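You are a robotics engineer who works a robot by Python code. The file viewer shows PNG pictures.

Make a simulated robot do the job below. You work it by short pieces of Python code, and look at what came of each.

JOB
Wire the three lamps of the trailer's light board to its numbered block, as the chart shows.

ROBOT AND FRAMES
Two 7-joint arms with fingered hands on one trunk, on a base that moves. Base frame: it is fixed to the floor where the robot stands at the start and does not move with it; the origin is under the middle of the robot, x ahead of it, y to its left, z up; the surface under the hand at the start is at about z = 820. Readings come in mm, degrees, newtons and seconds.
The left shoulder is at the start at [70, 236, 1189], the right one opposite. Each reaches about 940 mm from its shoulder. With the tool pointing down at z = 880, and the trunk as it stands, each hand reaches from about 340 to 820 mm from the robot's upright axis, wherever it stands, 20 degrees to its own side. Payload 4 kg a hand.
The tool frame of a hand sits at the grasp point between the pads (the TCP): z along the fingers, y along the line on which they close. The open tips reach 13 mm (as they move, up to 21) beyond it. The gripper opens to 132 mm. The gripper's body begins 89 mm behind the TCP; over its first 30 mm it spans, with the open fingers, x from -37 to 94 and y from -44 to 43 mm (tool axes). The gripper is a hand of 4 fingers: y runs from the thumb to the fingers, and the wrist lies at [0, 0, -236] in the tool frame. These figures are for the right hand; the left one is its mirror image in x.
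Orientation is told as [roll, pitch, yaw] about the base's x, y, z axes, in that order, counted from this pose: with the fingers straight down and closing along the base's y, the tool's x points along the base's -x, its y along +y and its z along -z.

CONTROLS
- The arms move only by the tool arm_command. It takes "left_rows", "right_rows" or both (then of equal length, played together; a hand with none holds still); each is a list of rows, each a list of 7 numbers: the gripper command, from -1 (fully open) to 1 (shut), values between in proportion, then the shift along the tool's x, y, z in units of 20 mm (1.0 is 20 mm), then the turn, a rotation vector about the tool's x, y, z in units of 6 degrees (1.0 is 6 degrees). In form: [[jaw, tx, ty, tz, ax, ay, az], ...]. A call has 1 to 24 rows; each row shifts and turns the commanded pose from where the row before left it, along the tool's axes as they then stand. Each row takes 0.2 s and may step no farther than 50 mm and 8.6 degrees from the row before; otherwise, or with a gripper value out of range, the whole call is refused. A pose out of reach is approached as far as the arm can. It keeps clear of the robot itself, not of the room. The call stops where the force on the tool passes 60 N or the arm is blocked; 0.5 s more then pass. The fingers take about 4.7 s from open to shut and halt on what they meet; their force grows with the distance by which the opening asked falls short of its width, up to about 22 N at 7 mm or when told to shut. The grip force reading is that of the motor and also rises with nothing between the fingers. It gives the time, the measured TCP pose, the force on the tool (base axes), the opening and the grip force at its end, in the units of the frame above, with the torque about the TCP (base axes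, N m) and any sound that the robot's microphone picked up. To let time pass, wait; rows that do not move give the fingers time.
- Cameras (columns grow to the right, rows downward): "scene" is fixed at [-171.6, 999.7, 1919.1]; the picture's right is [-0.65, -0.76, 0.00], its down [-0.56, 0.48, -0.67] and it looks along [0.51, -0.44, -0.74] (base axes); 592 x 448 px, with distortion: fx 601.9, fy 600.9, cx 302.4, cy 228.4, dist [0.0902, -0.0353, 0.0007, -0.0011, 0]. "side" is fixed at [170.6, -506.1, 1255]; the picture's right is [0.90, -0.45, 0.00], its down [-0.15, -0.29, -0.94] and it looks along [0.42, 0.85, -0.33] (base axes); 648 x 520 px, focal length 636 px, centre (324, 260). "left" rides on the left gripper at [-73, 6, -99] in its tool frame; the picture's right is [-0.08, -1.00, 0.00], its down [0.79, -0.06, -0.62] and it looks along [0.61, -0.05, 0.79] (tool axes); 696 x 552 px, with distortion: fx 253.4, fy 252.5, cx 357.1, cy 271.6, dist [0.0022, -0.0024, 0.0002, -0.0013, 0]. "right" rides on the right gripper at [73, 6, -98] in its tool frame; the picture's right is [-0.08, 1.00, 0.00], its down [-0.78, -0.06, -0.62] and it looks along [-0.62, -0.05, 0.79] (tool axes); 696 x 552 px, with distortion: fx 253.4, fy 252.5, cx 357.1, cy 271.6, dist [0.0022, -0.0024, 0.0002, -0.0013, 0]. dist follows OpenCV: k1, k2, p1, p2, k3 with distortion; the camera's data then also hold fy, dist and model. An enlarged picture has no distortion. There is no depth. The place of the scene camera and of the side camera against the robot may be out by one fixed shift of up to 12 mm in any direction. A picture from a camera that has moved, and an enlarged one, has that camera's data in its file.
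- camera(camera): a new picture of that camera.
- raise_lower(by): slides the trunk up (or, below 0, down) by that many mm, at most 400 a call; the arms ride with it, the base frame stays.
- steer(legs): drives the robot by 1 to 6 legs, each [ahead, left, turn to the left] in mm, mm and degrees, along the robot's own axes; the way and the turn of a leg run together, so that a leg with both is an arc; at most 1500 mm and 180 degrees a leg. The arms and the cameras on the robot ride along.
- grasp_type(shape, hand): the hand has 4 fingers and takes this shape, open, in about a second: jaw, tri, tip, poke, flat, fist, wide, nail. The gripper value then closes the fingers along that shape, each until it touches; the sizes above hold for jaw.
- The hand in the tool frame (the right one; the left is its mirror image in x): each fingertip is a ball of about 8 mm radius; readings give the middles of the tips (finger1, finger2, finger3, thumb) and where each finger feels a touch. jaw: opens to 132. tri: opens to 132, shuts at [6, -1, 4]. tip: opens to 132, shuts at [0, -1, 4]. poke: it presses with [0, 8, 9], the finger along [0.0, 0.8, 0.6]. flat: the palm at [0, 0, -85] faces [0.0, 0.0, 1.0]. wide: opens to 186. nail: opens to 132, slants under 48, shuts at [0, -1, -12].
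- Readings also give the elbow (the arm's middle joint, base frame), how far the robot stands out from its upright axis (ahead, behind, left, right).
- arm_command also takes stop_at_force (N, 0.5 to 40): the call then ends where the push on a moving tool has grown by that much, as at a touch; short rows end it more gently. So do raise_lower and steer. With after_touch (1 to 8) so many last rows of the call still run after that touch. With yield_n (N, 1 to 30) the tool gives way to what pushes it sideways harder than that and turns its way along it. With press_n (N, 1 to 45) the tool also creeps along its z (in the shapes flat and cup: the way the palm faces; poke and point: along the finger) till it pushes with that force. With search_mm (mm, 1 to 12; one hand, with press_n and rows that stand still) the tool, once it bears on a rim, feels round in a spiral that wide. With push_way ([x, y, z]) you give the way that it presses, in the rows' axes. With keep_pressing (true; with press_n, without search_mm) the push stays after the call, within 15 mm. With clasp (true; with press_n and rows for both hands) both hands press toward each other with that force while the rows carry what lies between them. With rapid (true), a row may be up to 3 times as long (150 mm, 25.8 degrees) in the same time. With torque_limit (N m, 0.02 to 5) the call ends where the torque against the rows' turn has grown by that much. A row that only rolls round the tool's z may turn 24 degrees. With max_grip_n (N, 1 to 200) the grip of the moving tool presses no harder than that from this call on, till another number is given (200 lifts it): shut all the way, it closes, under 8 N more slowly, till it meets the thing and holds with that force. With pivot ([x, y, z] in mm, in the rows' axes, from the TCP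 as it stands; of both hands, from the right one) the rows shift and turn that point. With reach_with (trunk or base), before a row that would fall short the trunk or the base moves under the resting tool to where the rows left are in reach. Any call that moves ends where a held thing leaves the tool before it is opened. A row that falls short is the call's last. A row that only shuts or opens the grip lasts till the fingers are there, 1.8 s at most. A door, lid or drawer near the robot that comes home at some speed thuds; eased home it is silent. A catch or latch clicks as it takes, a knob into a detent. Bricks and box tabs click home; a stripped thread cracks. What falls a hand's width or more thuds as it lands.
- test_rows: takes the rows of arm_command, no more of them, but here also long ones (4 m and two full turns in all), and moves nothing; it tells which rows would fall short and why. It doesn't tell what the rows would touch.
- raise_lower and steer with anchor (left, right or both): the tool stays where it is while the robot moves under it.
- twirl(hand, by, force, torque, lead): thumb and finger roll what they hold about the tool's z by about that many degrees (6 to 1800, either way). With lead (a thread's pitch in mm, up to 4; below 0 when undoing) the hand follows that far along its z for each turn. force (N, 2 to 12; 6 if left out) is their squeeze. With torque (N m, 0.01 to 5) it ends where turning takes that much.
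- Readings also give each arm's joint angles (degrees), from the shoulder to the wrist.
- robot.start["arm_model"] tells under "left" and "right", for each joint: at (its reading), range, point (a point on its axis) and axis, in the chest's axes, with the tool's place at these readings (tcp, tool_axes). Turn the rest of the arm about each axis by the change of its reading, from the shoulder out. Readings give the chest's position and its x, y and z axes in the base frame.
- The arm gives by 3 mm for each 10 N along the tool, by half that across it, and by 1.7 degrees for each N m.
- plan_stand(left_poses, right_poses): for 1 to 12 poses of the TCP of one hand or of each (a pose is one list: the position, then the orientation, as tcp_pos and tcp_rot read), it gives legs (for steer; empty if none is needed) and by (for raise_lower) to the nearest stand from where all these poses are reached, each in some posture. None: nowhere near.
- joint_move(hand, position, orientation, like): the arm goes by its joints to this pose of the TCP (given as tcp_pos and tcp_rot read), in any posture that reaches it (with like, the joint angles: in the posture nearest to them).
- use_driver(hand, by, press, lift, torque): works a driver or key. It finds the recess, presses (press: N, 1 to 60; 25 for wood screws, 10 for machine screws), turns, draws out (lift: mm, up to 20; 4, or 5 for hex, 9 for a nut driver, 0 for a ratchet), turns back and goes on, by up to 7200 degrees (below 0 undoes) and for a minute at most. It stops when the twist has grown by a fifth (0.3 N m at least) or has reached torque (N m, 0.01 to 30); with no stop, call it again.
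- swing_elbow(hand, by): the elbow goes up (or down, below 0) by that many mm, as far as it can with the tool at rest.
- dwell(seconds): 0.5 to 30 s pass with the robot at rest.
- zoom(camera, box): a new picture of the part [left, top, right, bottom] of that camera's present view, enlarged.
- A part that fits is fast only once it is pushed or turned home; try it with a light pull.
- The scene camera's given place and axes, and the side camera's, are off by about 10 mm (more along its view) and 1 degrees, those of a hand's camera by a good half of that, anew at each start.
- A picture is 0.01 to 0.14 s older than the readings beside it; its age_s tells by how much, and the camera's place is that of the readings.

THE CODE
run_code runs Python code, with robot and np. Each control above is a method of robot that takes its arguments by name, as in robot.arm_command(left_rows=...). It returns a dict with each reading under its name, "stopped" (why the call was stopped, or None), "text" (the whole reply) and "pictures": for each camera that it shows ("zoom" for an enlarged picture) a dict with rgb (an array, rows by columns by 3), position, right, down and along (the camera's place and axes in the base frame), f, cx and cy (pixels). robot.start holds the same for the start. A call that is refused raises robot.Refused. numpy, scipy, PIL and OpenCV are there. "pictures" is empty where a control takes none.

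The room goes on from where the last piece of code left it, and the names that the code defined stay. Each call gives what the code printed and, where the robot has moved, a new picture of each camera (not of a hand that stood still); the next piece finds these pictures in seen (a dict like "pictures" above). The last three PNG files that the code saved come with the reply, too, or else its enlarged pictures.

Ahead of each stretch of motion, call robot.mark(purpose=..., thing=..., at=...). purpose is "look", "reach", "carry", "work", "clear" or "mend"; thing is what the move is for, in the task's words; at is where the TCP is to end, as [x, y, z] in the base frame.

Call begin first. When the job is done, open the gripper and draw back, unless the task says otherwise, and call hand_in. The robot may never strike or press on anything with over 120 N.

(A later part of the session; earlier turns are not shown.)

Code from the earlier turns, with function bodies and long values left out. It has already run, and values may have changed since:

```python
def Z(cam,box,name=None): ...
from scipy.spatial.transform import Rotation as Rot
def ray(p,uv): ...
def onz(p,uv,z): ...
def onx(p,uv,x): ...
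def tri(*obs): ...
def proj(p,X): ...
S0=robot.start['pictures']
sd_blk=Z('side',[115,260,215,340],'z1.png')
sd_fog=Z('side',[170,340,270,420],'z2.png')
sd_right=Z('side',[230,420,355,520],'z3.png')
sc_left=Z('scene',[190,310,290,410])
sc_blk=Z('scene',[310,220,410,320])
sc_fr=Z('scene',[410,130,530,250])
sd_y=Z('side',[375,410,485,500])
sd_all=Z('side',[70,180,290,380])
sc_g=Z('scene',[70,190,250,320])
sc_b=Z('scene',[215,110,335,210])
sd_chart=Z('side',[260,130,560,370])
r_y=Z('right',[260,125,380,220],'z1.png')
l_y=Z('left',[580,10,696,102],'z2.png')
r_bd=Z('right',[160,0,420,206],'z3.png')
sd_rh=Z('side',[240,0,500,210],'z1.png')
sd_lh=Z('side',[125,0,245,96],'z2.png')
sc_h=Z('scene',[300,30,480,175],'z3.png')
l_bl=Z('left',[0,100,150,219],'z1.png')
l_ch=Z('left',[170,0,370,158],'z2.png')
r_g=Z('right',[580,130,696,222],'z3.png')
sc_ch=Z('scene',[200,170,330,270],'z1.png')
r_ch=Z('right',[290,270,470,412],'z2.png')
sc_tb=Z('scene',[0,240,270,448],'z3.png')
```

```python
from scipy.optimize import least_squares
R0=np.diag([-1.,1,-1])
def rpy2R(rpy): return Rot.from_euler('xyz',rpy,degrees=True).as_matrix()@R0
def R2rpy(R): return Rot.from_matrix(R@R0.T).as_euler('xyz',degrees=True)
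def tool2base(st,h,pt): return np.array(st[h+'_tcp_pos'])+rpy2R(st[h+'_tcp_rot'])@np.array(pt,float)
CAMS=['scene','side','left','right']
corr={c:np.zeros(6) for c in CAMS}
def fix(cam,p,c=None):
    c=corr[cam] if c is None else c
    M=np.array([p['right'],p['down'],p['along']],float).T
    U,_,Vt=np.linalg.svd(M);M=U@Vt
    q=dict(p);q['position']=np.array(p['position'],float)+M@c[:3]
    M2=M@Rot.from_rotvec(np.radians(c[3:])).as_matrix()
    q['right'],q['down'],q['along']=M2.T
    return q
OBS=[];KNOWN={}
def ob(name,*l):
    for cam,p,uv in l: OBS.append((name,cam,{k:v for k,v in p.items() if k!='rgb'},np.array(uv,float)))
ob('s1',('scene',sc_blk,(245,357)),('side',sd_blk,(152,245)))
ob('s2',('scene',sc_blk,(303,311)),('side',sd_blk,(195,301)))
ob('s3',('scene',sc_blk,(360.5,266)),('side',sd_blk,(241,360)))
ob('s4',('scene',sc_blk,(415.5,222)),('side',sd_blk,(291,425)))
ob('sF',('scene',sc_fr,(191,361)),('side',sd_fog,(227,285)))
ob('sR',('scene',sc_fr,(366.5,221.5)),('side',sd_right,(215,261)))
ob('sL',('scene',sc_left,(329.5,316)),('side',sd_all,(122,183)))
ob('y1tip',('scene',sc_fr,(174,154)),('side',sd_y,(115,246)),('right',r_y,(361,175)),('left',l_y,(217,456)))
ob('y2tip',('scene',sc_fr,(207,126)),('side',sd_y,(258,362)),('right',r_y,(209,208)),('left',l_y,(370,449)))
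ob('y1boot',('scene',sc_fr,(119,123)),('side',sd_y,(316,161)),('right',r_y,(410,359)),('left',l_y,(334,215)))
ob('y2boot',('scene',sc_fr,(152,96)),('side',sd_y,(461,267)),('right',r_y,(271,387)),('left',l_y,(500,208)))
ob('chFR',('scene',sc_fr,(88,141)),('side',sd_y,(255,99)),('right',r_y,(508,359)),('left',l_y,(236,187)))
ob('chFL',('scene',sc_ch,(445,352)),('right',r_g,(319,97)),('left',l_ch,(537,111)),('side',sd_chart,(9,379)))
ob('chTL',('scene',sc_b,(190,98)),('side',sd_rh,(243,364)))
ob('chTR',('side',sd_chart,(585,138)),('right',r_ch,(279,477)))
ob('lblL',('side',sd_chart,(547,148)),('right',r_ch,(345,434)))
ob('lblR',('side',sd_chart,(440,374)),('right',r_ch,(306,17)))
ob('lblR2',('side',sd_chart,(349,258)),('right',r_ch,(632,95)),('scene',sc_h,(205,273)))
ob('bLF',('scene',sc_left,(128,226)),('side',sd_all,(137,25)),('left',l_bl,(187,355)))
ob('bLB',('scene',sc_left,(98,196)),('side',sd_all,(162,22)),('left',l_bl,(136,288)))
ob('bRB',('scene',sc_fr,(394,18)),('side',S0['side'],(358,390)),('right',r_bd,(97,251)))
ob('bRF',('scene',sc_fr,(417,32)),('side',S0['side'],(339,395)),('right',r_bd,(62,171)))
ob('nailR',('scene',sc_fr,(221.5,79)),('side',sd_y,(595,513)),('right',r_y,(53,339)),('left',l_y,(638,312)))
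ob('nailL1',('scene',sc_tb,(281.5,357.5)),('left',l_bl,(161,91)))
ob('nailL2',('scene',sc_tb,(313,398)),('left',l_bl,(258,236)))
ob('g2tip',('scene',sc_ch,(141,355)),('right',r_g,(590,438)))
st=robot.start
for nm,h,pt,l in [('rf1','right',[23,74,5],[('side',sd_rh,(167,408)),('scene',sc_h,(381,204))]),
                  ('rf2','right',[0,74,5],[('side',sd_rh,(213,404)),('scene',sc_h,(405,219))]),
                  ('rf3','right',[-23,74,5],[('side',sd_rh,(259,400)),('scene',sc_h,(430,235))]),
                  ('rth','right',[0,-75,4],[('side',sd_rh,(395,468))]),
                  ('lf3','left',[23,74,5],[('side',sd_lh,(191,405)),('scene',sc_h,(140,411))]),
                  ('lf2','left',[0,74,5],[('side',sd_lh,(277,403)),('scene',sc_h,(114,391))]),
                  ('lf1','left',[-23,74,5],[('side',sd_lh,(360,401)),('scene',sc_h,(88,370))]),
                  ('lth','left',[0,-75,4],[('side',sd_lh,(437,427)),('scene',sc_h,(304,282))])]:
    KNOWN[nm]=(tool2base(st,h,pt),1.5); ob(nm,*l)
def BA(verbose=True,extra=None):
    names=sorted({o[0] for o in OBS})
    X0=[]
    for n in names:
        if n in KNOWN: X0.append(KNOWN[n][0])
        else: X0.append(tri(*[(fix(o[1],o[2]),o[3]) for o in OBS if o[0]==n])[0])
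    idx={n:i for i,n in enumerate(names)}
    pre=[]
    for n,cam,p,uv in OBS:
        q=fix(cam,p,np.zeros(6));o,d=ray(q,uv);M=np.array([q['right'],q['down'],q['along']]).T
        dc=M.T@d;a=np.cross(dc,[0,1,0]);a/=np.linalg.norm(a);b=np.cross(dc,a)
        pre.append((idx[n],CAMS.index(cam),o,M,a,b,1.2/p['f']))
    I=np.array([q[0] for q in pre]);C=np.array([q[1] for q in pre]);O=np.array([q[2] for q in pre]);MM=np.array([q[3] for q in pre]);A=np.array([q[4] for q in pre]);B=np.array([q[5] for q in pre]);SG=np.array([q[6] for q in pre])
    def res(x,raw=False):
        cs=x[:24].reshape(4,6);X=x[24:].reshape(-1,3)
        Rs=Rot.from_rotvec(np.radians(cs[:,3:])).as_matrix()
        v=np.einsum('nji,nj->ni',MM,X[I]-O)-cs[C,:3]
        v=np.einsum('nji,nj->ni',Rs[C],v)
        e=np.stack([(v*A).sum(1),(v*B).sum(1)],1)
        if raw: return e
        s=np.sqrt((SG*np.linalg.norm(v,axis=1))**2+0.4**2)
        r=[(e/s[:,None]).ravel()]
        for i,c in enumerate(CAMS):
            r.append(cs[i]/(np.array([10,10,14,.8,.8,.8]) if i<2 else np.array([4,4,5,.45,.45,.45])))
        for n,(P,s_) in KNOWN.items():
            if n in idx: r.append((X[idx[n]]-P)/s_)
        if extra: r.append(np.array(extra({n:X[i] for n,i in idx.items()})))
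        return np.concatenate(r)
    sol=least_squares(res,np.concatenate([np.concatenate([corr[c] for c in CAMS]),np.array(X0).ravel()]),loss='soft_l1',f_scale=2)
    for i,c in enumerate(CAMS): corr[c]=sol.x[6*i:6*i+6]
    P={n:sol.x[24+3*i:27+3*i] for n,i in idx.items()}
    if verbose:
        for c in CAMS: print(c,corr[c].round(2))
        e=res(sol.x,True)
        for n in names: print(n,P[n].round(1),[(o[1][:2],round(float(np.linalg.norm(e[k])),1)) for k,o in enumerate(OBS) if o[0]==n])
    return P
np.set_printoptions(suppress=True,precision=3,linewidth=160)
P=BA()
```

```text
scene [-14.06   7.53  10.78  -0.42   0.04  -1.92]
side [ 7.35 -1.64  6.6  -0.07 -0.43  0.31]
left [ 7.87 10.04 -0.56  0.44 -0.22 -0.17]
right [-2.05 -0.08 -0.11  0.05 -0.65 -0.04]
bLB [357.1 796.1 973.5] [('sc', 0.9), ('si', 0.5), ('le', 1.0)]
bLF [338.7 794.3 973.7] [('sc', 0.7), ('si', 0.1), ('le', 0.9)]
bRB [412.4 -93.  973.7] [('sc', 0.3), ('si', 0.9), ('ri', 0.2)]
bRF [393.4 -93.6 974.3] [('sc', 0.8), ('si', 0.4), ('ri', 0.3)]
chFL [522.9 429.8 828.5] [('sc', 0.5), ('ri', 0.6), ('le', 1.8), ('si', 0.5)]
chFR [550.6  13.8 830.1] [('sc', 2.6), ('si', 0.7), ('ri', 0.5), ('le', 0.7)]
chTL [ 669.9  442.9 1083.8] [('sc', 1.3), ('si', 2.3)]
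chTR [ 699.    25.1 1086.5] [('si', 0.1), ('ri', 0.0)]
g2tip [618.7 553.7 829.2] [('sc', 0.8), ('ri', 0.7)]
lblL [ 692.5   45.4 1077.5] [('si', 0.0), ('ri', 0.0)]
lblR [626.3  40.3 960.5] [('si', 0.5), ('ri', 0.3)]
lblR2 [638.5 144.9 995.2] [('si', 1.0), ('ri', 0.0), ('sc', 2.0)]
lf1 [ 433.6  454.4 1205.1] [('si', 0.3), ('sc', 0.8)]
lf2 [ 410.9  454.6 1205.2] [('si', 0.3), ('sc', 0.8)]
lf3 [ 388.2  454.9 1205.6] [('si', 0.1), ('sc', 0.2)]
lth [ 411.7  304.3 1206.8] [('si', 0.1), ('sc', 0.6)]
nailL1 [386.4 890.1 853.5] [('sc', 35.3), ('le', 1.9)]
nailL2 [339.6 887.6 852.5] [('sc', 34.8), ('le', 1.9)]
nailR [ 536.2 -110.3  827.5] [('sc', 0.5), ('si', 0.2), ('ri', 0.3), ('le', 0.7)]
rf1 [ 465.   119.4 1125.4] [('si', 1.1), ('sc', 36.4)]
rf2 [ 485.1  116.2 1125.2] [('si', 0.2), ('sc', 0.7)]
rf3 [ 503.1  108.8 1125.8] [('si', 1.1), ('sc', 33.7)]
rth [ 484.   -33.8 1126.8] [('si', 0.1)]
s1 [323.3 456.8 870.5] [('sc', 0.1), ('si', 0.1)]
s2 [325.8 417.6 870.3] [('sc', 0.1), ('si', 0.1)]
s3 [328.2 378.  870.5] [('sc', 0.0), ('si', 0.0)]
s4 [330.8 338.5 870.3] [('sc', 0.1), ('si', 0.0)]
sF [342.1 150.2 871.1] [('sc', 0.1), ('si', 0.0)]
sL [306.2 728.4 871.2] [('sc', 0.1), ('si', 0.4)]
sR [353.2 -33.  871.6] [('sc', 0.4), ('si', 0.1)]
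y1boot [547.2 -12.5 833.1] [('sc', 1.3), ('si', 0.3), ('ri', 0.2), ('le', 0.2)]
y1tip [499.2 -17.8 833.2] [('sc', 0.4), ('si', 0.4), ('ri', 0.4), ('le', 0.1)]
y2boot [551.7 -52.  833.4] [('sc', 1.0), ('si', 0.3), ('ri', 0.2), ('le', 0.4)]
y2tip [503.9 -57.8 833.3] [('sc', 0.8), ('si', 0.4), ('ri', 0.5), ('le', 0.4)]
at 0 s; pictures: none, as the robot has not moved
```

```python
def rm(name,cam=None):
    OBS[:]=[o for o in OBS if not(o[0]==name and (cam is None or o[1]==cam))]
for n in ['rf1','rf3','nailL1','nailL2']: rm(n,'scene')
ob('rf1',('scene',sc_h,(430,235)));ob('rf3',('scene',sc_h,(381,204)))
ob('nailL1',('scene',sc_tb,(313,398)));ob('nailL2',('scene',sc_tb,(345.5,439)))
P=BA()
F=fix
zt=P['nailR'][2]
for n,uv in dict(g1tip=(525,162),g1rear=(472,165),g2tip=(526,205),g2rear=(472,208),loop=(40,250)).items(): print(n,onz(F('scene',sc_g),uv,831).round())
for n,uv in dict(b1tip=(123,273),b1rear=(178,243),b2tip=(165,309),b2rear=(220,277)).items(): print(n,onz(F('scene',sc_b),uv,831).round())
for n,uv in dict(tbl_backleft=(15,280),tblfl=(140,448),chartBL=(247,205),wall=(130,220),wall2=(235,163)).items(): print(n,onz(F('scene',S0['scene']),uv,822).round())
gl=[(457,167),(400,176),(330,184),(250,184),(180,186),(110,195),(60,218),(41,252),(55,278),(100,292),(160,290),(230,276),(300,257),(380,231),(457,210)]
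G=np.array([onz(F('scene',sc_g),uv,825) for uv in gl]);print(G.round(),np.linalg.norm(np.diff(G,axis=0),axis=1).sum())
yl=[(428,438),(455,424),(480,403),(505,381),(530,367),(555,363),(582,369),(595,383),(585,400),(555,413),(520,426),(485,438),(465,446),(453,456)]
G=np.array([onz(F('side',S0['side']),uv,827) for uv in yl]);print(G.round(),np.linalg.norm(np.diff(G,axis=0),axis=1).sum())
bl=[(479,305),(520,317),(560,334),(580,350),(565,361),(530,356),(500,340),(478,326)]
G=np.array([onz(F('side',S0['side']),uv,827) for uv in bl]);print(G.round(),np.linalg.norm(np.diff(G,axis=0),axis=1).sum())
Z('scene',[180,60,592,372],'z1.png');Z('scene',[0,0,360,272],'z2.png');Z('side',[400,200,648,400],'z3.png');
```

```text
scene [-11.73  12.57   6.69  -0.13  -0.14  -1.45]
side [ 3.55  1.36  3.81  0.14 -0.08  0.03]
left [ 4.46  3.66 -4.2  -0.3   0.09 -0.03]
right [-2.82 -0.79 -1.03 -0.3  -0.68  0.18]
bLB [360.2 797.6 972.2] [('sc', 0.2), ('si', 0.9), ('le', 0.2)]
bLF [341.7 795.9 972.4] [('sc', 0.1), ('si', 0.5), ('le', 0.2)]
bRB [412.2 -93.9 972.4] [('sc', 0.2), ('si', 1.0), ('ri', 0.4)]
bRF [393.1 -94.5 973. ] [('sc', 0.7), ('si', 0.4), ('ri', 0.3)]
chFL [525.5 430.4 828.7] [('sc', 0.6), ('ri', 0.3), ('le', 0.7), ('si', 0.4)]
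chFR [552.5  13.1 829.3] [('sc', 2.4), ('si', 0.9), ('ri', 0.4), ('le', 0.5)]
chTL [ 671.8  442.2 1085.8] [('sc', 1.5), ('si', 2.6)]
chTR [ 699.6   23.6 1088.1] [('si', 0.1), ('ri', 0.0)]
g2tip [622.5 554.5 830.4] [('sc', 0.4), ('ri', 0.4)]
lblL [ 693.2   44.  1079. ] [('si', 0.0), ('ri', 0.0)]
lblR [627.7  39.3 961. ] [('si', 0.5), ('ri', 0.3)]
lblR2 [639.7 144.  996.3] [('si', 1.1), ('ri', 0.1), ('sc', 2.0)]
lf1 [ 433.6  454.3 1205.4] [('si', 0.3), ('sc', 0.7)]
lf2 [ 410.9  454.5 1205.4] [('si', 0.3), ('sc', 0.6)]
lf3 [ 388.1  454.9 1205.6] [('si', 0.1), ('sc', 0.2)]
lth [ 411.1  303.9 1206.9] [('si', 0.1), ('sc', 0.7)]
nailL1 [380.  916.8 824.3] [('le', 0.2), ('sc', 0.4)]
nailL2 [331.1 913.7 824.5] [('le', 0.1), ('sc', 0.1)]
nailR [ 537.6 -111.6  826.6] [('sc', 0.5), ('si', 0.2), ('ri', 0.4), ('le', 0.7)]
rf1 [ 461.9  115.3 1125.4] [('si', 0.1), ('sc', 0.3)]
rf2 [ 484.7  115.5 1125.4] [('si', 0.1), ('sc', 0.4)]
rf3 [ 507.5  115.4 1125.2] [('si', 0.0), ('sc', 0.3)]
rth [ 483.8  -33.8 1126.6] [('si', 0.1)]
s1 [325.8 458.  868.8] [('sc', 0.2), ('si', 0.1)]
s2 [328.1 418.7 868.6] [('sc', 0.2), ('si', 0.1)]
s3 [330.3 379.  868.8] [('sc', 0.0), ('si', 0.0)]
s4 [332.8 339.4 868.6] [('sc', 0.1), ('si', 0.1)]
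sF [343.3 150.6 869.2] [('sc', 0.1), ('si', 0.0)]
sL [309.9 730.6 869.5] [('sc', 0.1), ('si', 0.2)]
sR [353.7 -33.2 869.6] [('sc', 0.3), ('si', 0.1)]
y1boot [548.9 -13.3 832.2] [('sc', 1.3), ('si', 0.4), ('ri', 0.1), ('le', 0.2)]
y1tip [500.7 -18.6 832.3] [('sc', 0.3), ('si', 0.4), ('ri', 0.4), ('le', 0.2)]
y2boot [553.4 -53.  832.6] [('sc', 1.0), ('si', 0.3), ('ri', 0.1), ('le', 0.2)]
y2tip [505.3 -58.8 832.4] [('sc', 0.6), ('si', 0.5), ('ri', 0.4), ('le', 0.2)]
g1tip [655. 533. 831.]
g1rear [676. 564. 831.]
g2tip [622. 555. 831.]
g2rear [643. 586. 831.]
loop [795. 834. 831.]
b1tip [831. 389. 831.]
b1rear [832. 349. 831.]
b2tip [791. 388. 831.]
b2rear [793. 347. 831.]
tbl_backleft [849. 966. 822.]
tblfl [347. 943. 822.]
chartBL [720. 437. 822.]
wall [855. 686. 822.]
wall2 [867. 369. 822.]
[[686. 571. 825.]
 [704. 607. 825.]
 [728. 649. 825.]
 [763. 692. 825.]
 [793. 732. 825.]
 [816. 773. 825.]
 [818. 810. 825.]
 [799. 834. 825.]
 [772. 836. 825.]
 [743. 819. 825.]
 [719. 787. 825.]
 [700. 744. 825.]
 [685. 699. 825.]
 [670. 644. 825.]
 [653. 593. 825.]] 615.3191742408732
[[553.  -7. 827.]
 [598.   2. 827.]
 [654.  25. 827.]
 [719.  53. 827.]
 [776.  67. 827.]
 [815.  60. 827.]
 [835.  31. 827.]
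 [821.  -4. 827.]
 [776. -28. 827.]
 [720. -33. 827.]
 [663. -35. 827.]
 [611. -36. 827.]
 [581. -38. 827.]
 [558. -46. 827.]] 618.8459407991065
[[854. 271. 827.]
 [881. 202. 827.]
 [892. 126. 827.]
 [877.  73. 827.]
 [832.  58. 827.]
 [799.  92. 827.]
 [795. 151. 827.]
 [798. 205. 827.]] 412.77079115454575
at 0 s; pictures: z1.png, z2.png, z3.png
```

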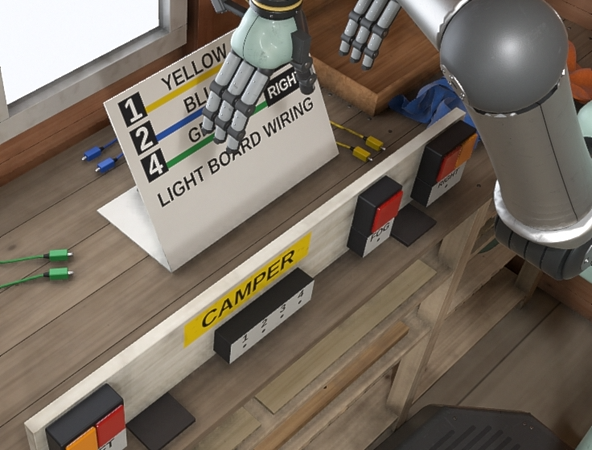

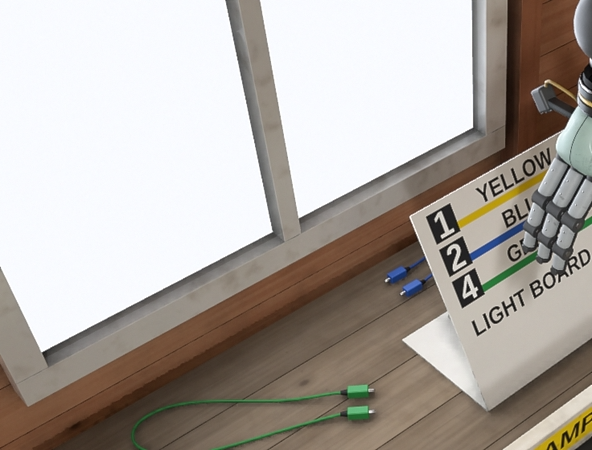

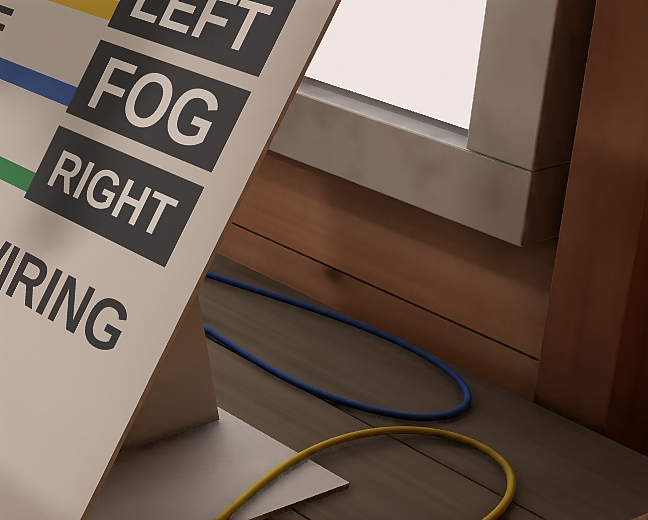

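```python
sc_base=Z('scene',[300,200,592,448],'z1.png');sd_front=Z('side',[0,200,330,520],'z2.png');l_base=Z('left',[330,170,560,352],'z3.png');
fs=F('side',sd_y)
# plug dims from the side zoom (plug y2)
for z in [840,841,842]:
    c=[onz(fs,uv,z) for uv in [(274,297),(394,243),(441,280),(322,339)]]
    print(z,np.round(c,1).tolist(),np.linalg.norm(c[0]-c[1]),np.linalg.norm(c[1]-c[2]),np.linalg.norm(c[2]-c[3]),np.linalg.norm(c[3]-c[0]))
    o,d=ray(fs,(323,395));t=((c[3]-o)[:2]@d[:2])/(d[:2]@d[:2]);print('bottom',o+t*d)
```

```text
840 [[511.7, -53.0, 840.0], [540.5, -49.6, 840.0], [541.6, -62.3, 840.0], [512.5, -66.6, 840.0]] 28.976418882452716 12.749945416855384 29.33512835223932 13.627885003712455
bottom [513.156 -67.052 828.267]
841 [[510.9, -54.1, 841.0], [539.6, -50.7, 841.0], [540.7, -63.4, 841.0], [511.7, -67.6, 841.0]] 28.906165982358026 12.7190333622909 29.26400576632719 13.594844397571702
bottom [512.336 -68.113 829.295]
842 [[510.1, -55.2, 842.0], [538.8, -51.8, 842.0], [539.8, -64.5, 842.0], [510.9, -68.7, 842.0]] 28.83591308226354 12.688121307726247 29.192883180415176 13.561803791430952
bottom [511.517 -69.175 830.323]
at 0 s; pictures: z1.png, z2.png, z3.png
```

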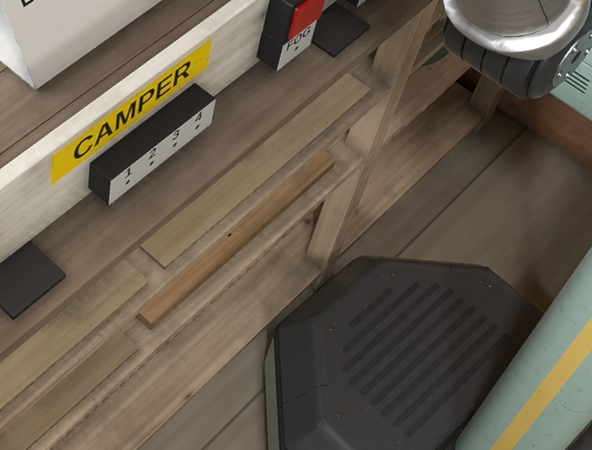

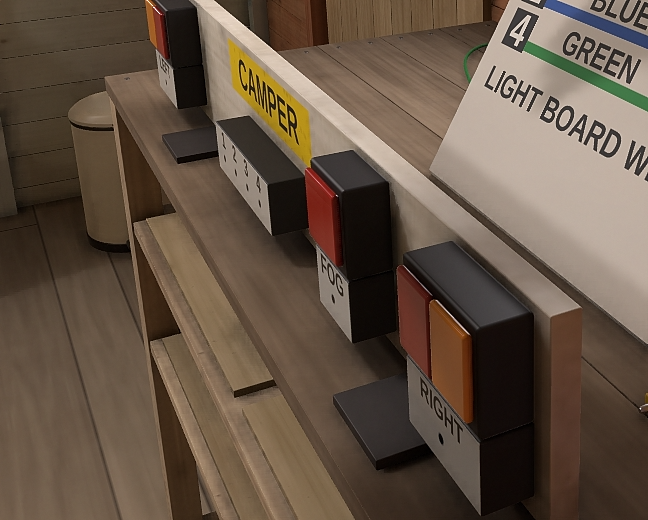

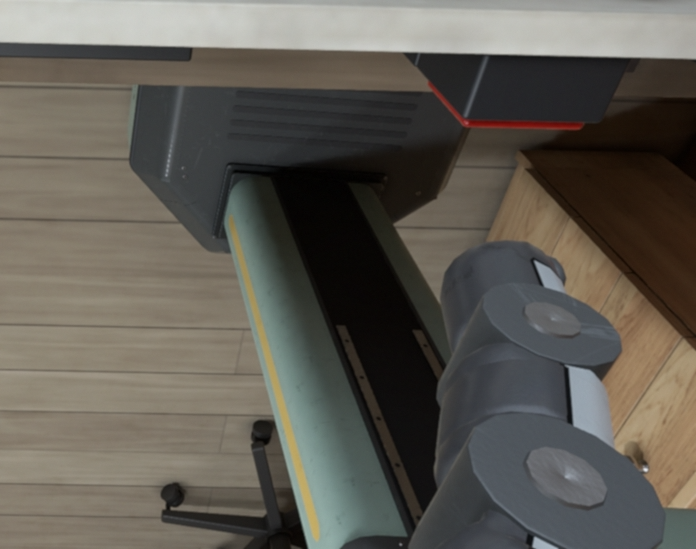

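```python
fl=F('left',l_base);fsc=F('scene',sc_base);fsd=F('side',sd_front);FS=F('scene',S0['scene']);FD=F('side',S0['side']);FL=F('left',S0['left']);FR=F('right',S0['right'])
print('cab floor corner',onz(fl,(519,160),0).round(),onz(fl,(487,238),0).round())
print('chair wheels',onz(fl,(263,430),30).round(),onz(fl,(172,495),30).round())
print('table edge',onz(fsd,(104,77),825).round(),onz(fsd,(372,520),825).round(),onz(fl,(0,84),825).round(),onz(fl,(420,91),825).round())
print('leg floor',onz(fsc,(328,286),0).round(),onz(fsc,(478,135),0).round(), 'wall',onz(fsc,(592,168),0).round(),onz(fsc,(500,112),0).round())
for z in [200,250,300]: print(z,'base',[onz(fsc,uv,z).round()[:2].tolist() for uv in [(273,325),(358,256),(486,266),(545,320),(277,448)]],[onz(fl,uv,z).round()[:2].tolist() for uv in [(130,163),(208,250),(440,197)]])
print('bin',onz(fsd,(110,252),0).round())
print('tray corner top',tri((F('scene',sc_h),(455,293)),(FD,(524,451)),(FR,(277,213))))
print('tray back',onz(FR,(316,341),880).round())
print('cloth',onz(F('right',r_bd),(229,338),835).round(),onz(FR,(248,217),830).round())
print('chart base BR',onz(FD,(532,386),828).round(),'support back',onz(FD,(483,358),828).round())
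sd_w=Z('side',[400,200,648,400]);sc_w=Z('scene',[0,0,360,272])
print('window frame low right corner',tri((F('side',sd_w),(522,246)),(F('scene',sc_w),(506,148))), tri((F('side',sd_w),(533,171)),(F('scene',sc_w),(507,123))))
print('wall/table',onz(F('side',sd_w),(220,258),825).round(),onz(F('side',sd_w),(535,403),825).round())
print('lamp R top front right',tri((fsd,(456,328)),(F('scene',sc_fr),(446,74))),'lens',tri((fsd,(468,334)),(F('scene',sc_fr),(448,89))))
print('blk top front R',tri((F('side',sd_blk),(322,350)),(F('scene',sc_blk),(461,154))),'L',tri((F('side',sd_blk),(115,97)),(F('scene',sc_blk),(203,354))))
Z('left',[200,280,540,500],'z1.png');Z('left',[440,150,696,400],'z2.png');Z('left',[0,190,300,520],'z3.png');
```

```text
cab floor corner [-130. -502.    0.] [-307. -513.    0.]
chair wheels [-881. -171.   30.] [-1152.    14.    30.]
table edge [254. 934. 825.] [311. -29. 825.] [283. 423. 825.] [300. 142. 825.]
leg floor [ 309. -144.    0.] [ 348. -689.    0.] wall [ 140. -805.    0.] [ 356. -782.   -0.]
200 base [[269.0, 109.0], [265.0, -111.0], [108.0, -273.0], [-21.0, -263.0], [119.0, 263.0]] [[-92.0, 261.0], [-250.0, 104.0], [-113.0, -265.0]]
250 base [[256.0, 135.0], [253.0, -78.0], [100.0, -236.0], [-25.0, -225.0], [111.0, 285.0]] [[-66.0, 266.0], [-217.0, 116.0], [-86.0, -236.0]]
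300 base [[243.0, 162.0], [240.0, -45.0], [91.0, -198.0], [-29.0, -188.0], [102.0, 307.0]] [[-40.0, 272.0], [-184.0, 129.0], [-60.0, -207.0]]
bin [ 274. 2127.    0.]
tray corner top (array([ 582. , -111.4,  872.1]), [13.7, 8.0, 18.7])
tray back [876. -92. 880.]
cloth [ 455. -117.  835.] [ 590. -163.  830.]
chart base BR [740.  26. 828.] support back [734. 115. 828.]
window frame low right corner (array([907.7,  80. , 904.5]), [1.5, 1.5]) (array([907.7,  78.8, 950.8]), [0.6, 0.6])
wall/table [881. 291. 825.] [900.  49. 825.]
lamp R top front right (array([352. , -75.1, 970.3]), [4.7, 4.7]) lens (array([352.9, -76.4, 962.9]), [1.2, 1.2])
blk top front R (array([335.2, 311.2, 897.1]), [0.2, 0.2]) L (array([325.3, 487.1, 897.7]), [0.2, 0.2])
at 0 s; pictures: z1.png, z2.png, z3.png
```

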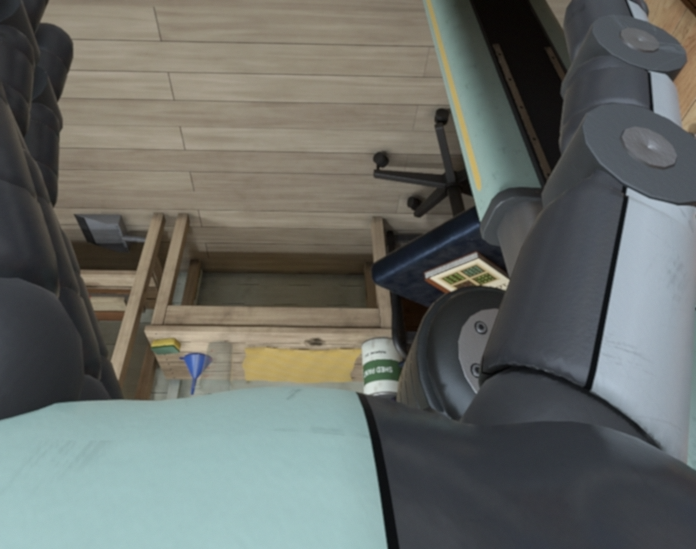

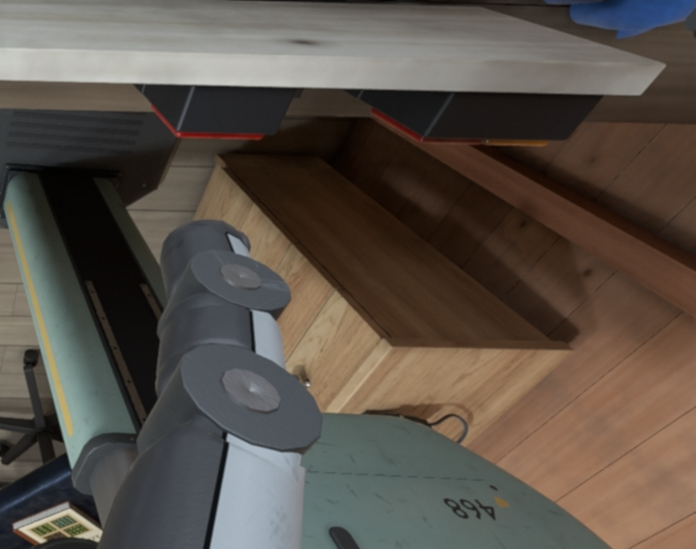

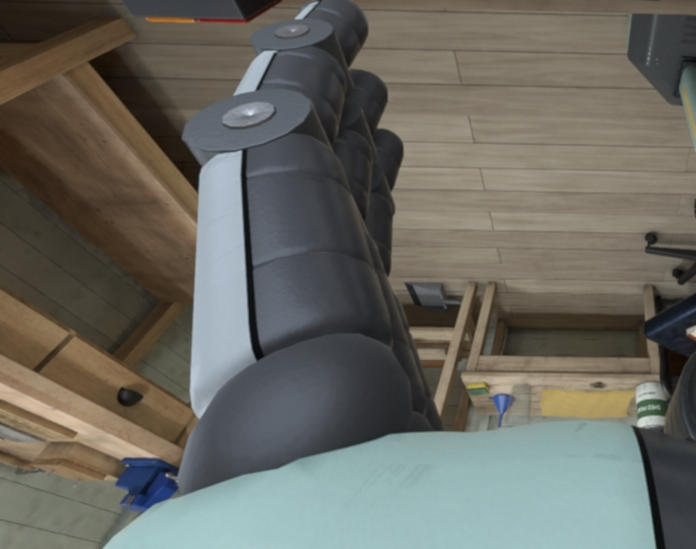

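```python
print('left furniture',onz(FL,(70,208),0).round(),onz(FL,(112,350),0).round(), 'back',onz(FL,(285,386),0).round())
print('mullion',onx(FS,(172,145),881).round())
AM=robot.start['arm_model']
def rv(a,t):
    K=np.array([[0,-a[2],a[1]],[a[2],0,-a[0]],[-a[1],a[0],0]]);return np.eye(3)+np.sin(t)*K+(1-np.cos(t))*K@K
MD={h:dict(at=np.array(AM[h]['at']),rng=np.array(AM[h]['range']),pt=np.array(AM[h]['point']),ax=np.array([np.array(a)/np.linalg.norm(a) for a in AM[h]['axis']]),tcp=np.array(AM[h]['tcp']),R=np.array(AM[h]['tool_axes']).T) for h in ['left','right']}
def fk(h,q):
    m=MD[h];R=np.eye(3);t=np.zeros(3);pts=[];axs=[]
    for i in range(7):
        pts.append(R@m['pt'][i]+t);axs.append(R@m['ax'][i])
        Ri=rv(m['ax'][i],np.radians(q[i]-m['at'][i]));ti=m['pt'][i]-Ri@m['pt'][i]
        t=R@ti+t;R=R@Ri
    return R@m['tcp']+t,R@m['R'],np.array(pts),np.array(axs)
def ik(h,p,R,q0,it=60,margin=2):
    m=MD[h];q=np.array(q0,float);lo=m['rng'][:,0]+margin;hi=m['rng'][:,1]-margin
    for k in range(it):
        x,Rc,pts,axs=fk(h,q)
        e=np.r_[p-x,250*Rot.from_matrix(R@Rc.T).as_rotvec()]
        if np.linalg.norm(e)<0.3: break
        J=np.vstack([np.cross(axs,x-pts).T,250*axs.T])
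        for _ in range(2):
            dq=np.degrees(J.T@np.linalg.solve(J@J.T+100*np.eye(6),e))
            blk=((q<=lo)&(dq<0))|((q>=hi)&(dq>0))
            if not blk.any(): break
            J[:,blk]=0
        dq*=min(1,25/max(abs(dq).max(),1e-9));q=np.clip(q+dq,lo,hi)
    return q,np.linalg.norm(e)
for h in ['left','right']:
    x,R,pts,axs=fk(h,[0,0,0,0,0,0,0]);print(h,x.round(),'\n',R.round(2),'\n',pts.round(),'\n',axs.round(2))
def Rz(a): return rv([0,0,1],np.radians(a))
def graspR(h,az,tilt,camfront,roll=0):
    # plug points along azimuth az; tool z leans toward the pin by tilt
    f=np.array([np.cos(np.radians(az)),np.sin(np.radians(az)),0]);up=np.array([0,0,1.]);t=np.radians(tilt)
    z=f*np.sin(t)-up*np.cos(t);xf=f*np.cos(t)+up*np.sin(t)
    s=(1 if h=='right' else -1)*(1 if camfront else -1)
    x=s*xf;y=np.cross(z,x)
    return rv(f,np.radians(roll))@np.array([x,y,z]).T
rng=np.random.default_rng(0)
def sols(h,p,R,stand,n=14):
    bx,by,hd,cz=stand;C=Rz(hd);o=np.array([bx,by,cz])+C@[5,0,0]
    pc=C.T@(np.array(p)-o);Rc=C.T@R;out=[]
    for i in range(n):
        m=MD[h];q,e=ik(h,pc,Rc,rng.uniform(m['rng'][:,0],m['rng'][:,1]))
        if e<1:
            mg=np.minimum(q-m['rng'][:,0],m['rng'][:,1]-q).min()
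            out.append((mg,q,o+C@fk(h,q)[2][3]))
    return sorted(out,key=lambda a:-a[0])
for nm,p,az in [('b1',[831,363,836],91),('b2',[792,361,836],92)]:
  for h in ['left','right']:
    for cf in [True,False]:
      for tilt in [0,30]:
        R=graspR(h,az,tilt,cf)
        r=robot.plan_stand(**{h+'_poses':[list(p)+R2rpy(R).tolist()]})
        print(nm,h,cf,tilt,'fingers',R[:,1].round(1),r['text'][:200].replace('\n',' '))
```

```text
left furniture [-231. 1912.    0.] [-1598.  2367.     0.] back [-2115.   921.     0.]
mullion [881. 531. 959.]
left [  69.  235. -942.] 
 [[-0.  1.  0.]
 [ 1.  0.  0.]
 [ 0.  0. -1.]] 
 [[  67.  160.    1.]
 [  67.  234.    1.]
 [  67.  234. -103.]
 [  99.  234. -346.]
 [  68.  235. -627.]
 [  69.  235. -705.]
 [  69.  235. -760.]] 
 [[ 0. -1. -0.]
 [ 1.  0.  0.]
 [-0. -0.  1.]
 [ 0. -1. -0.]
 [ 1.  0.  0.]
 [ 0. -1. -0.]
 [-0. -0.  1.]]
right [  69. -236. -942.] 
 [[-0.  1.  0.]
 [ 1. -0.  0.]
 [ 0.  0. -1.]] 
 [[  67. -164.    0.]
 [  67. -237.    0.]
 [  67. -237. -104.]
 [  99. -237. -347.]
 [  68. -236. -628.]
 [  69. -236. -706.]
 [  69. -236. -761.]] 
 [[ 0. -1. -0.]
 [-1. -0. -0.]
 [ 0.  0. -1.]
 [ 0. -1. -0.]
 [-1. -0. -0.]
 [-0. -1. -0.]
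 [ 0.  0. -1.]]
b1 left True 0 fingers [-1. -0.  0.] legs: [[0.0, 75.0, 0.0], [0.0, 0.0, -60.0]] by: -100.0
b1 left True 30 fingers [-1. -0. -0.] legs: [[0.0, 75.0, 0.0], [0.0, 0.0, -60.0]] by: -100.0
b1 left False 0 fingers [1. 0. 0.] legs: [[0.0, 75.0, 0.0], [0.0, 0.0, -60.0]] by: -100.0
b1 left False 30 fingers [1. 0. 0.] legs: [[0.0, 75.0, 0.0], [0.0, 0.0, -60.0]] by: -100.0
b1 right True 0 fingers [1. 0. 0.] legs: [[0.0, 75.0, 0.0], [0.0, 0.0, 90.0]] by: -100.0
b1 right True 30 fingers [1. 0. 0.] legs: [[0.0, 75.0, 0.0], [0.0, 0.0, 90.0]] by: -100.0
b1 right False 0 fingers [-1. -0.  0.] legs: [[0.0, 75.0, 0.0], [0.0, 0.0, 90.0]] by: -100.0
b1 right False 30 fingers [-1. -0. -0.] legs: [[0.0, 75.0, 0.0], [0.0, 0.0, 90.0]] by: -100.0
b2 left True 0 fingers [-1. -0.  0.] legs: [[0.0, 75.0, 0.0], [0.0, 0.0, -60.0]] by: -100.0
b2 left True 30 fingers [-1. -0. -0.] legs: [[0.0, 75.0, 0.0], [0.0, 0.0, -60.0]] by: -100.0
b2 left False 0 fingers [1. 0. 0.] legs: [[0.0, 75.0, 0.0], [0.0, 0.0, -60.0]] by: -100.0
b2 left False 30 fingers [1. 0. 0.] legs: [[0.0, 75.0, 0.0], [0.0, 0.0, -60.0]] by: -100.0
b2 right True 0 fingers [1. 0. 0.] legs: [[0.0, 75.0, 0.0], [0.0, 0.0, 90.0]] by: -100.0
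b2 right True 30 fingers [1. 0. 0.] legs: [[0.0, 75.0, 0.0], [0.0, 0.0, 90.0]] by: -100.0
b2 right False 0 fingers [-1. -0.  0.] legs: [[0.0, 75.0, 0.0], [0.0, 0.0, 90.0]] by: -100.0
b2 right False 30 fingers [-1. -0. -0.] legs: [[0.0, 75.0, 0.0], [0.0, 0.0, 90.0]] by: -100.0
at 0 s; pictures: scene, side
```

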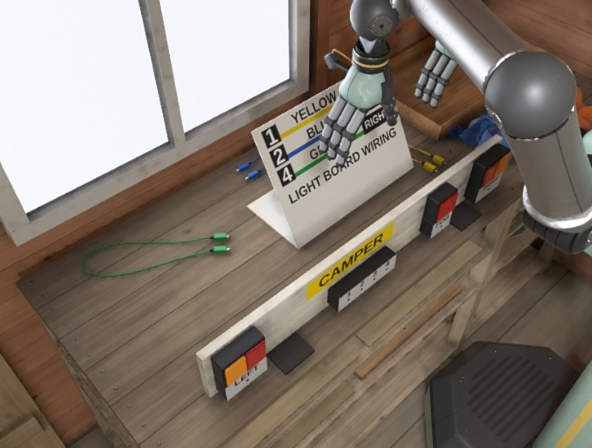

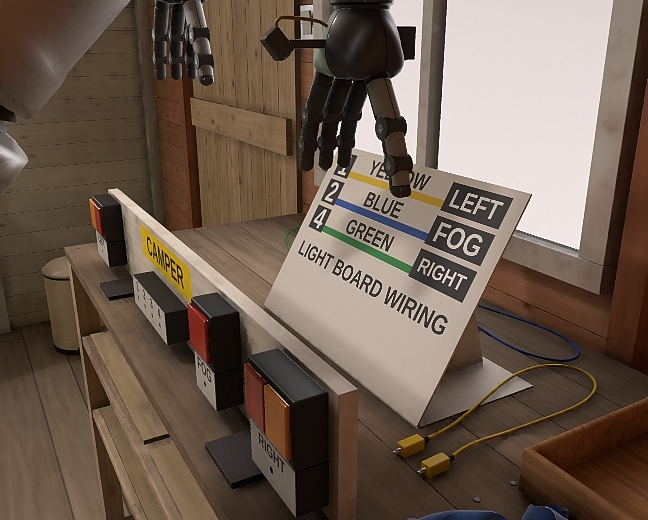

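```python
robot.mark(purpose='reach',thing='green lead, first plug',at=[635,574,836])
r=robot.grasp_type(shape='tip',hand='left');print(r['text'])
a=Z('side',[110,0,250,112],'z1.png');b=Z('scene',[290,40,430,180],'z2.png');sc_gus=Z('scene',[230,150,329,225],'z3.png')
```

```text
clock: 0.9
left_tcp_pos: [411.2, 380.1, 1210.4]
left_tcp_rot: [-0.1, 0.1, 0.0]
left_force: [0.7, -0.2, 0.4]
left_torque: [-0.01, 0.02, 0.01]
left_opening: 132.0
left_finger_force: 0.1
left_shape: tip
left_fingertips: [[-22.9, 98.9, -9.5], [-0.1, 74.5, 4.4], [23.2, 99.8, -9.0], [0.6, -76.6, 3.3]]
left_joint angles: [-2.1, 146.6, 19.0, 104.3, -82.7, 57.6, -150.3]
left_elbow: [106.0, 419.6, 1482.3]
right_tcp_pos: [484.4, 40.7, 1131.1]
right_tcp_rot: [-0.1, 0.1, 0.0]
right_force: [-0.3, -0.2, 0.1]
right_torque: [0.01, -0.01, -0.01]
right_opening: 132.1
right_finger_force: 0.0
right_shape: jaw
right_fingertips: [[22.2, 73.6, 5.1], [0.7, 73.5, 5.6], [-23.5, 73.9, 5.7], [-0.2, -74.9, 3.6]]
right_joint angles: [133.8, 1.4, -104.4, 83.0, -83.8, 44.9, 78.3]
right_elbow: [329.4, -212.2, 1425.2]
trunk travel left (down, up): [-668.0, 272.0]
robot x, y, heading: [-2.1, 1.6, 0.1]
stands out: [534.0, 288.0, 501.0, 298.0]
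chest position: [3.2, 1.9, 1187.9]
chest axes: [[1.0, 0.0, -0.0029], [0.0, 1.0, -0.0014], [0.0029, 0.0014, 1.0]]
at 1 s; pictures: scene, side, z1.png, z2.png, z3.png
```

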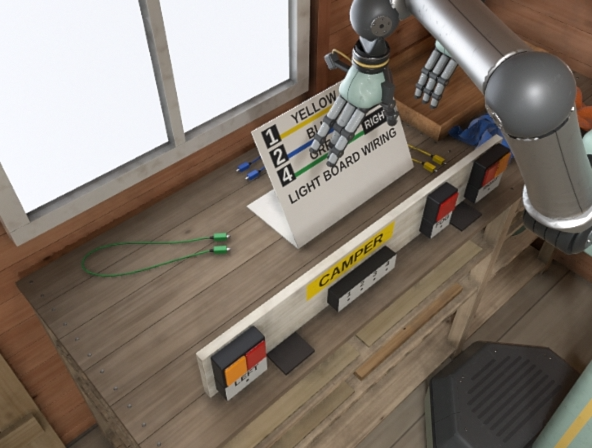

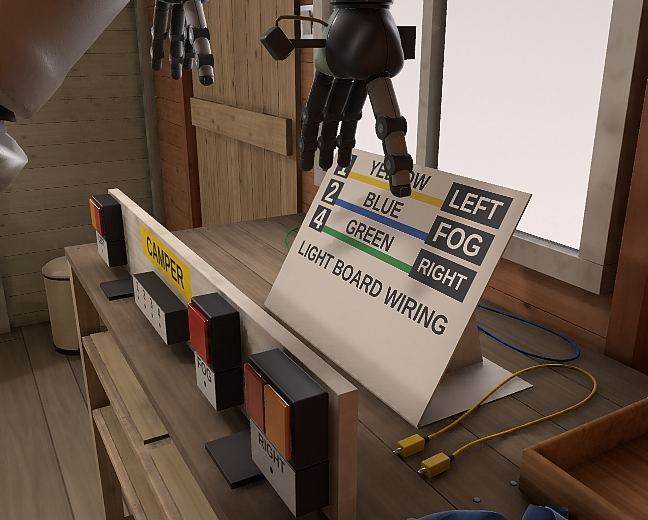

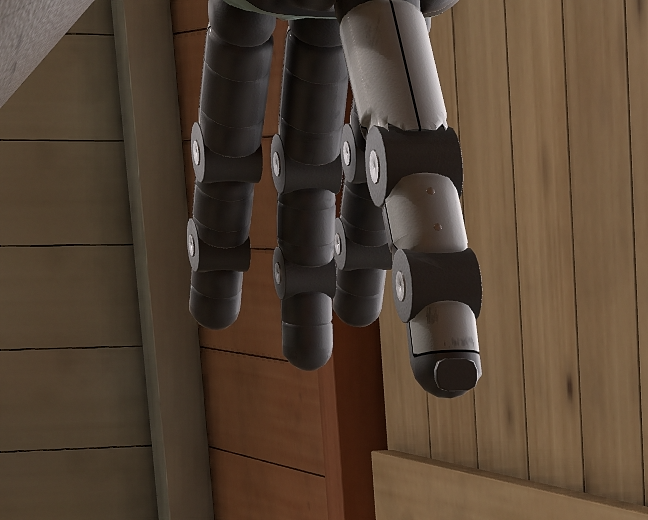

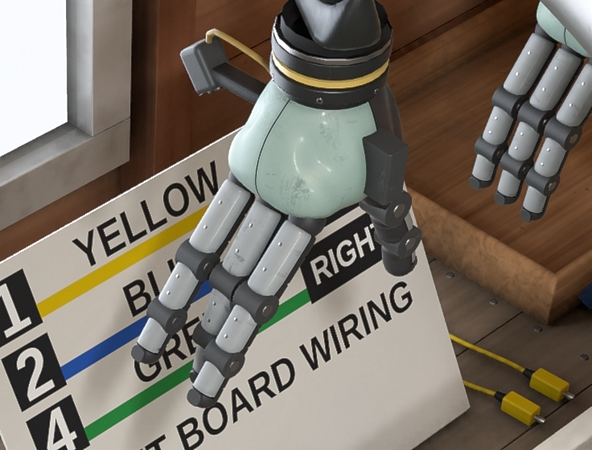

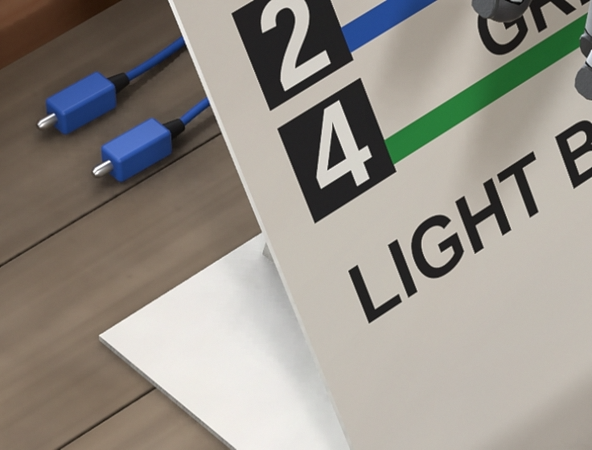

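```python
ST=r
print('gusset',onz(F('scene',sc_gus),(262,251),828).round(),'base corner',onz(F('scene',sc_gus),(99,335),828).round())
o,d=ray(F('side',sd_w),(570,163));print('wall at frame',(o+d*(950.8-o[2])/d[2]).round())
print('side cam in left pic',proj(FL,[170,-506,1255]))
AZ=3.3;NV=np.array([np.cos(np.radians(AZ)),np.sin(np.radians(AZ)),0]);LV=np.array([-NV[1],NV[0],0]);UP=np.array([0,0,1.])
def pose_pinch(c,R): return np.array(c,float)-R@np.array([0,-0.5,4.5]),R
def chest(stand):
    bx,by,hd,cz=stand;C=Rz(hd);return np.array([bx,by,cz])+C@[5,0,0],C
def armpts(h,q,stand):
    o,C=chest(stand);x,R,pts,axs=fk(h,q);return np.array([o+C@p for p in list(pts)+[x]])
def follow(h,q,poses,stand):
    o,C=chest(stand);out=[]
    for p,R in poses:
        q,e=ik(h,C.T@(p-o),C.T@R,q,it=25);out.append((q.copy(),e))
    return out
def path(h,keys,cf=True,n=8):
    # keys: (pinch centre, az, tilt, roll)
    out=[]
    for a,b in zip(keys[:-1],keys[1:]):
        for s in np.linspace(0,1,n+1)[1:]:
            c=np.array(a[0])*(1-s)+np.array(b[0])*s;v=np.array(a[1:])*(1-s)+np.array(b[1:])*s
            out.append(pose_pinch(c,graspR(h,v[0],v[1],cf,v[2])))
    return out
q0=np.array(ST['left_joint angles'])
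for hd,cz,by in [(-35,1390,330),(-35,1390,250),(-50,1390,330),(-50,1400,250),(-20,1350,300)]:
  stand=(-34,by,hd,cz)
  o,C=chest(stand)
  x,R,_,_=fk('left',q0);q=q0
  for s in np.linspace(0,1,6): q,e=ik('left',x-[0,0,(cz-1188)*s],R,q)
  p0=o+C@(x-[0,0,cz-1188])
  print('stand',stand,q.round(),p0.round())
  for azg in [-124,236]:
    keys=[(p0,hd,0,0),([635,574,930],azg,25,0),([635,574,834],azg,25,0),([560,520,1050],azg,25,0),([270,340,1050],AZ,25,0),([270,336,870],AZ,25,8),([316,338,870],AZ,25,8)]
    res=follow('left',q,path('left',keys),stand)
    print(' az',azg,'maxerr',round(max(e for _,e in res),1))
    for i in [15,31,39,47]: print('    ',res[i][0].round(),round(res[i][1],1),'elbow',armpts('left',res[i][0],stand)[3].round())
```

```text
gusset [710. 359. 828.] base corner [714. 442. 828.]
wall at frame [935.  78. 951.]
side cam in left pic [947.354 453.536]
stand (-34, 330, -35, 1390) [ -14.  128.   17.  124.  -67.   29. -129.] [ 518.  403. 1214.]
 az -124 maxerr 228.6
     [ -64.  117.  -24.   55.   52.   64. -170.] 228.6 elbow [ 458.  656. 1430.]
     [-64. 145.  52. 142. -66.  -2. -41.] 131.8 elbow [ 488.  468. 1505.]
     [-64. 145.  13. 142. -27. -29. -69.] 162.5 elbow [ 493.  483. 1491.]
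     [-64. 145.  12. 142. -28. -37. -69.] 140.8 elbow [ 493.  483. 1491.]
 az 236 maxerr 162.5
     [-64. 110.   4.  75. -25.  49. 105.] 99.4 elbow [ 445.  679. 1416.]
     [-64. 145.  52. 142. -66.  -2. -41.] 131.8 elbow [ 488.  468. 1505.]
     [-64. 145.  13. 142. -27. -29. -69.] 162.5 elbow [ 493.  483. 1491.]
     [-64. 145.  12. 142. -28. -37. -69.] 140.8 elbow [ 493.  483. 1491.]
stand (-34, 250, -35, 1390) [ -14.  128.   17.  124.  -67.   29. -129.] [ 518.  323. 1214.]
 az -124 maxerr 351.0
     [ -64.  121.  -60.   58.   75.   34. -170.] 249.8 elbow [ 458.  571. 1446.]
     [ -64.  135.  -52.  142.   82.   -8. -170.] 351.0 elbow [ 484.  493. 1475.]
     [  52.   43. -142.  136.   41. -103. -152.] 0.0 elbow [ 446.  469. 1205.]
     [  50.   51. -135.  135.   48.  -97. -168.] 0.0 elbow [ 441.  517. 1222.]
 az 236 maxerr 260.0
     [-64. 106.  -2.  69. -18.  55. 103.] 97.6 elbow [ 431.  618. 1405.]
     [-64. 145.  63. 142. -82.  15. -39.] 260.0 elbow [ 486.  386. 1511.]
     [-64. 145.  -3. 142. -13. -35. -80.] 147.8 elbow [ 494.  411. 1488.]
     [-64. 145.  -4. 142. -13. -40. -80.] 122.1 elbow [ 494.  411. 1488.]
stand (-34, 330, -50, 1390) [ -14.  128.   17.  124.  -67.   29. -129.] [ 518.  258. 1214.]
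 az -124 maxerr 266.3
     [ -64.   90.  -34.   35.   69.   67. -170.] 210.6 elbow [ 455.  651. 1361.]
     [  61.   37. -145.  142.   57. -113. -146.] 133.2 elbow [ 495.  364. 1231.]
     [  49.   37. -140.  133.   59. -111. -153.] 0.0 elbow [ 471.  393. 1185.]
     [  49.   45. -137.  133.   64. -106. -165.] 0.2 elbow [ 487.  435. 1206.]
 az 236 maxerr 153.4
     [ 10.  72. -43.  35. -69.  36.  58.] 0.1 elbow [ 468.  600. 1270.]
     [-64. 145.  44. 142. -67.   1. -27.] 149.9 elbow [ 508.  330. 1502.]
     [-64. 145.   5. 142. -26. -27. -55.] 153.4 elbow [ 516.  345. 1489.]
     [-64. 145.   3. 142. -26. -32. -56.] 126.8 elbow [ 516.  346. 1489.]
stand (-34, 250, -50, 1400) [ -15.  127.   17.  125.  -66.   28. -129.] [ 518.  178. 1214.]
 az -124 maxerr 258.2
     [  13.   68. -145.   10.   80.   30. -170.] 43.7 elbow [ 437.  541. 1250.]
     [ -64.  100.  -49.  142.   82.  -15. -170.] 175.3 elbow [ 482.  538. 1398.]
     [  45.   51. -141.  137.   28. -100. -128.] 0.0 elbow [ 483.  398. 1217.]
     [  45.   61. -138.  136.   32.  -93. -140.] 0.3 elbow [ 491.  443. 1252.]
 az 236 maxerr 210.4
     [ 20.  71. -85.  24. -42.  66.  74.] 0.1 elbow [ 468.  510. 1267.]
     [-64. 145.  22. 142. -54. -10. -35.] 179.1 elbow [ 513.  257. 1503.]
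     [-64. 145. -16. 142.  -4. -34. -72.] 164.7 elbow [ 519.  276. 1497.]
     [-64. 145. -17. 142.  -4. -39. -73.] 137.2 elbow [ 519.  276. 1497.]
stand (-34, 300, -20, 1350) [ -10.  130.   18.  122.  -70.   35. -131.] [ 480.  513. 1214.]
 az -124 maxerr 231.6
     [ -64.  135.  -18.   62.   46.   61. -170.] 231.6 elbow [ 413.  654. 1430.]
     [ 117.   -8. -108.  142.  -82.    9.  -10.] 172.7 elbow [ 376.  319. 1499.]
     [  88.  -19. -141.  132.  -79.  -29.   -4.] 0.0 elbow [ 369.  261. 1316.]
     [  92.  -11. -142.  130.  -74.  -31.  -16.] 0.1 elbow [ 402.  299. 1338.]
 az 236 maxerr 152.7
     [-64. 137.  -8.  78.   7.  55. 130.] 125.1 elbow [ 419.  641. 1433.]
     [-64. 145.  68. 142. -74.   5. -52.] 135.0 elbow [ 432.  566. 1473.]
     [-64. 145.  22. 142. -31. -29. -81.] 152.7 elbow [ 436.  580. 1453.]
     [-64. 145.  22. 142. -33. -33. -80.] 131.6 elbow [ 436.  579. 1453.]
at 1 s; pictures: none, as the robot has not moved
```

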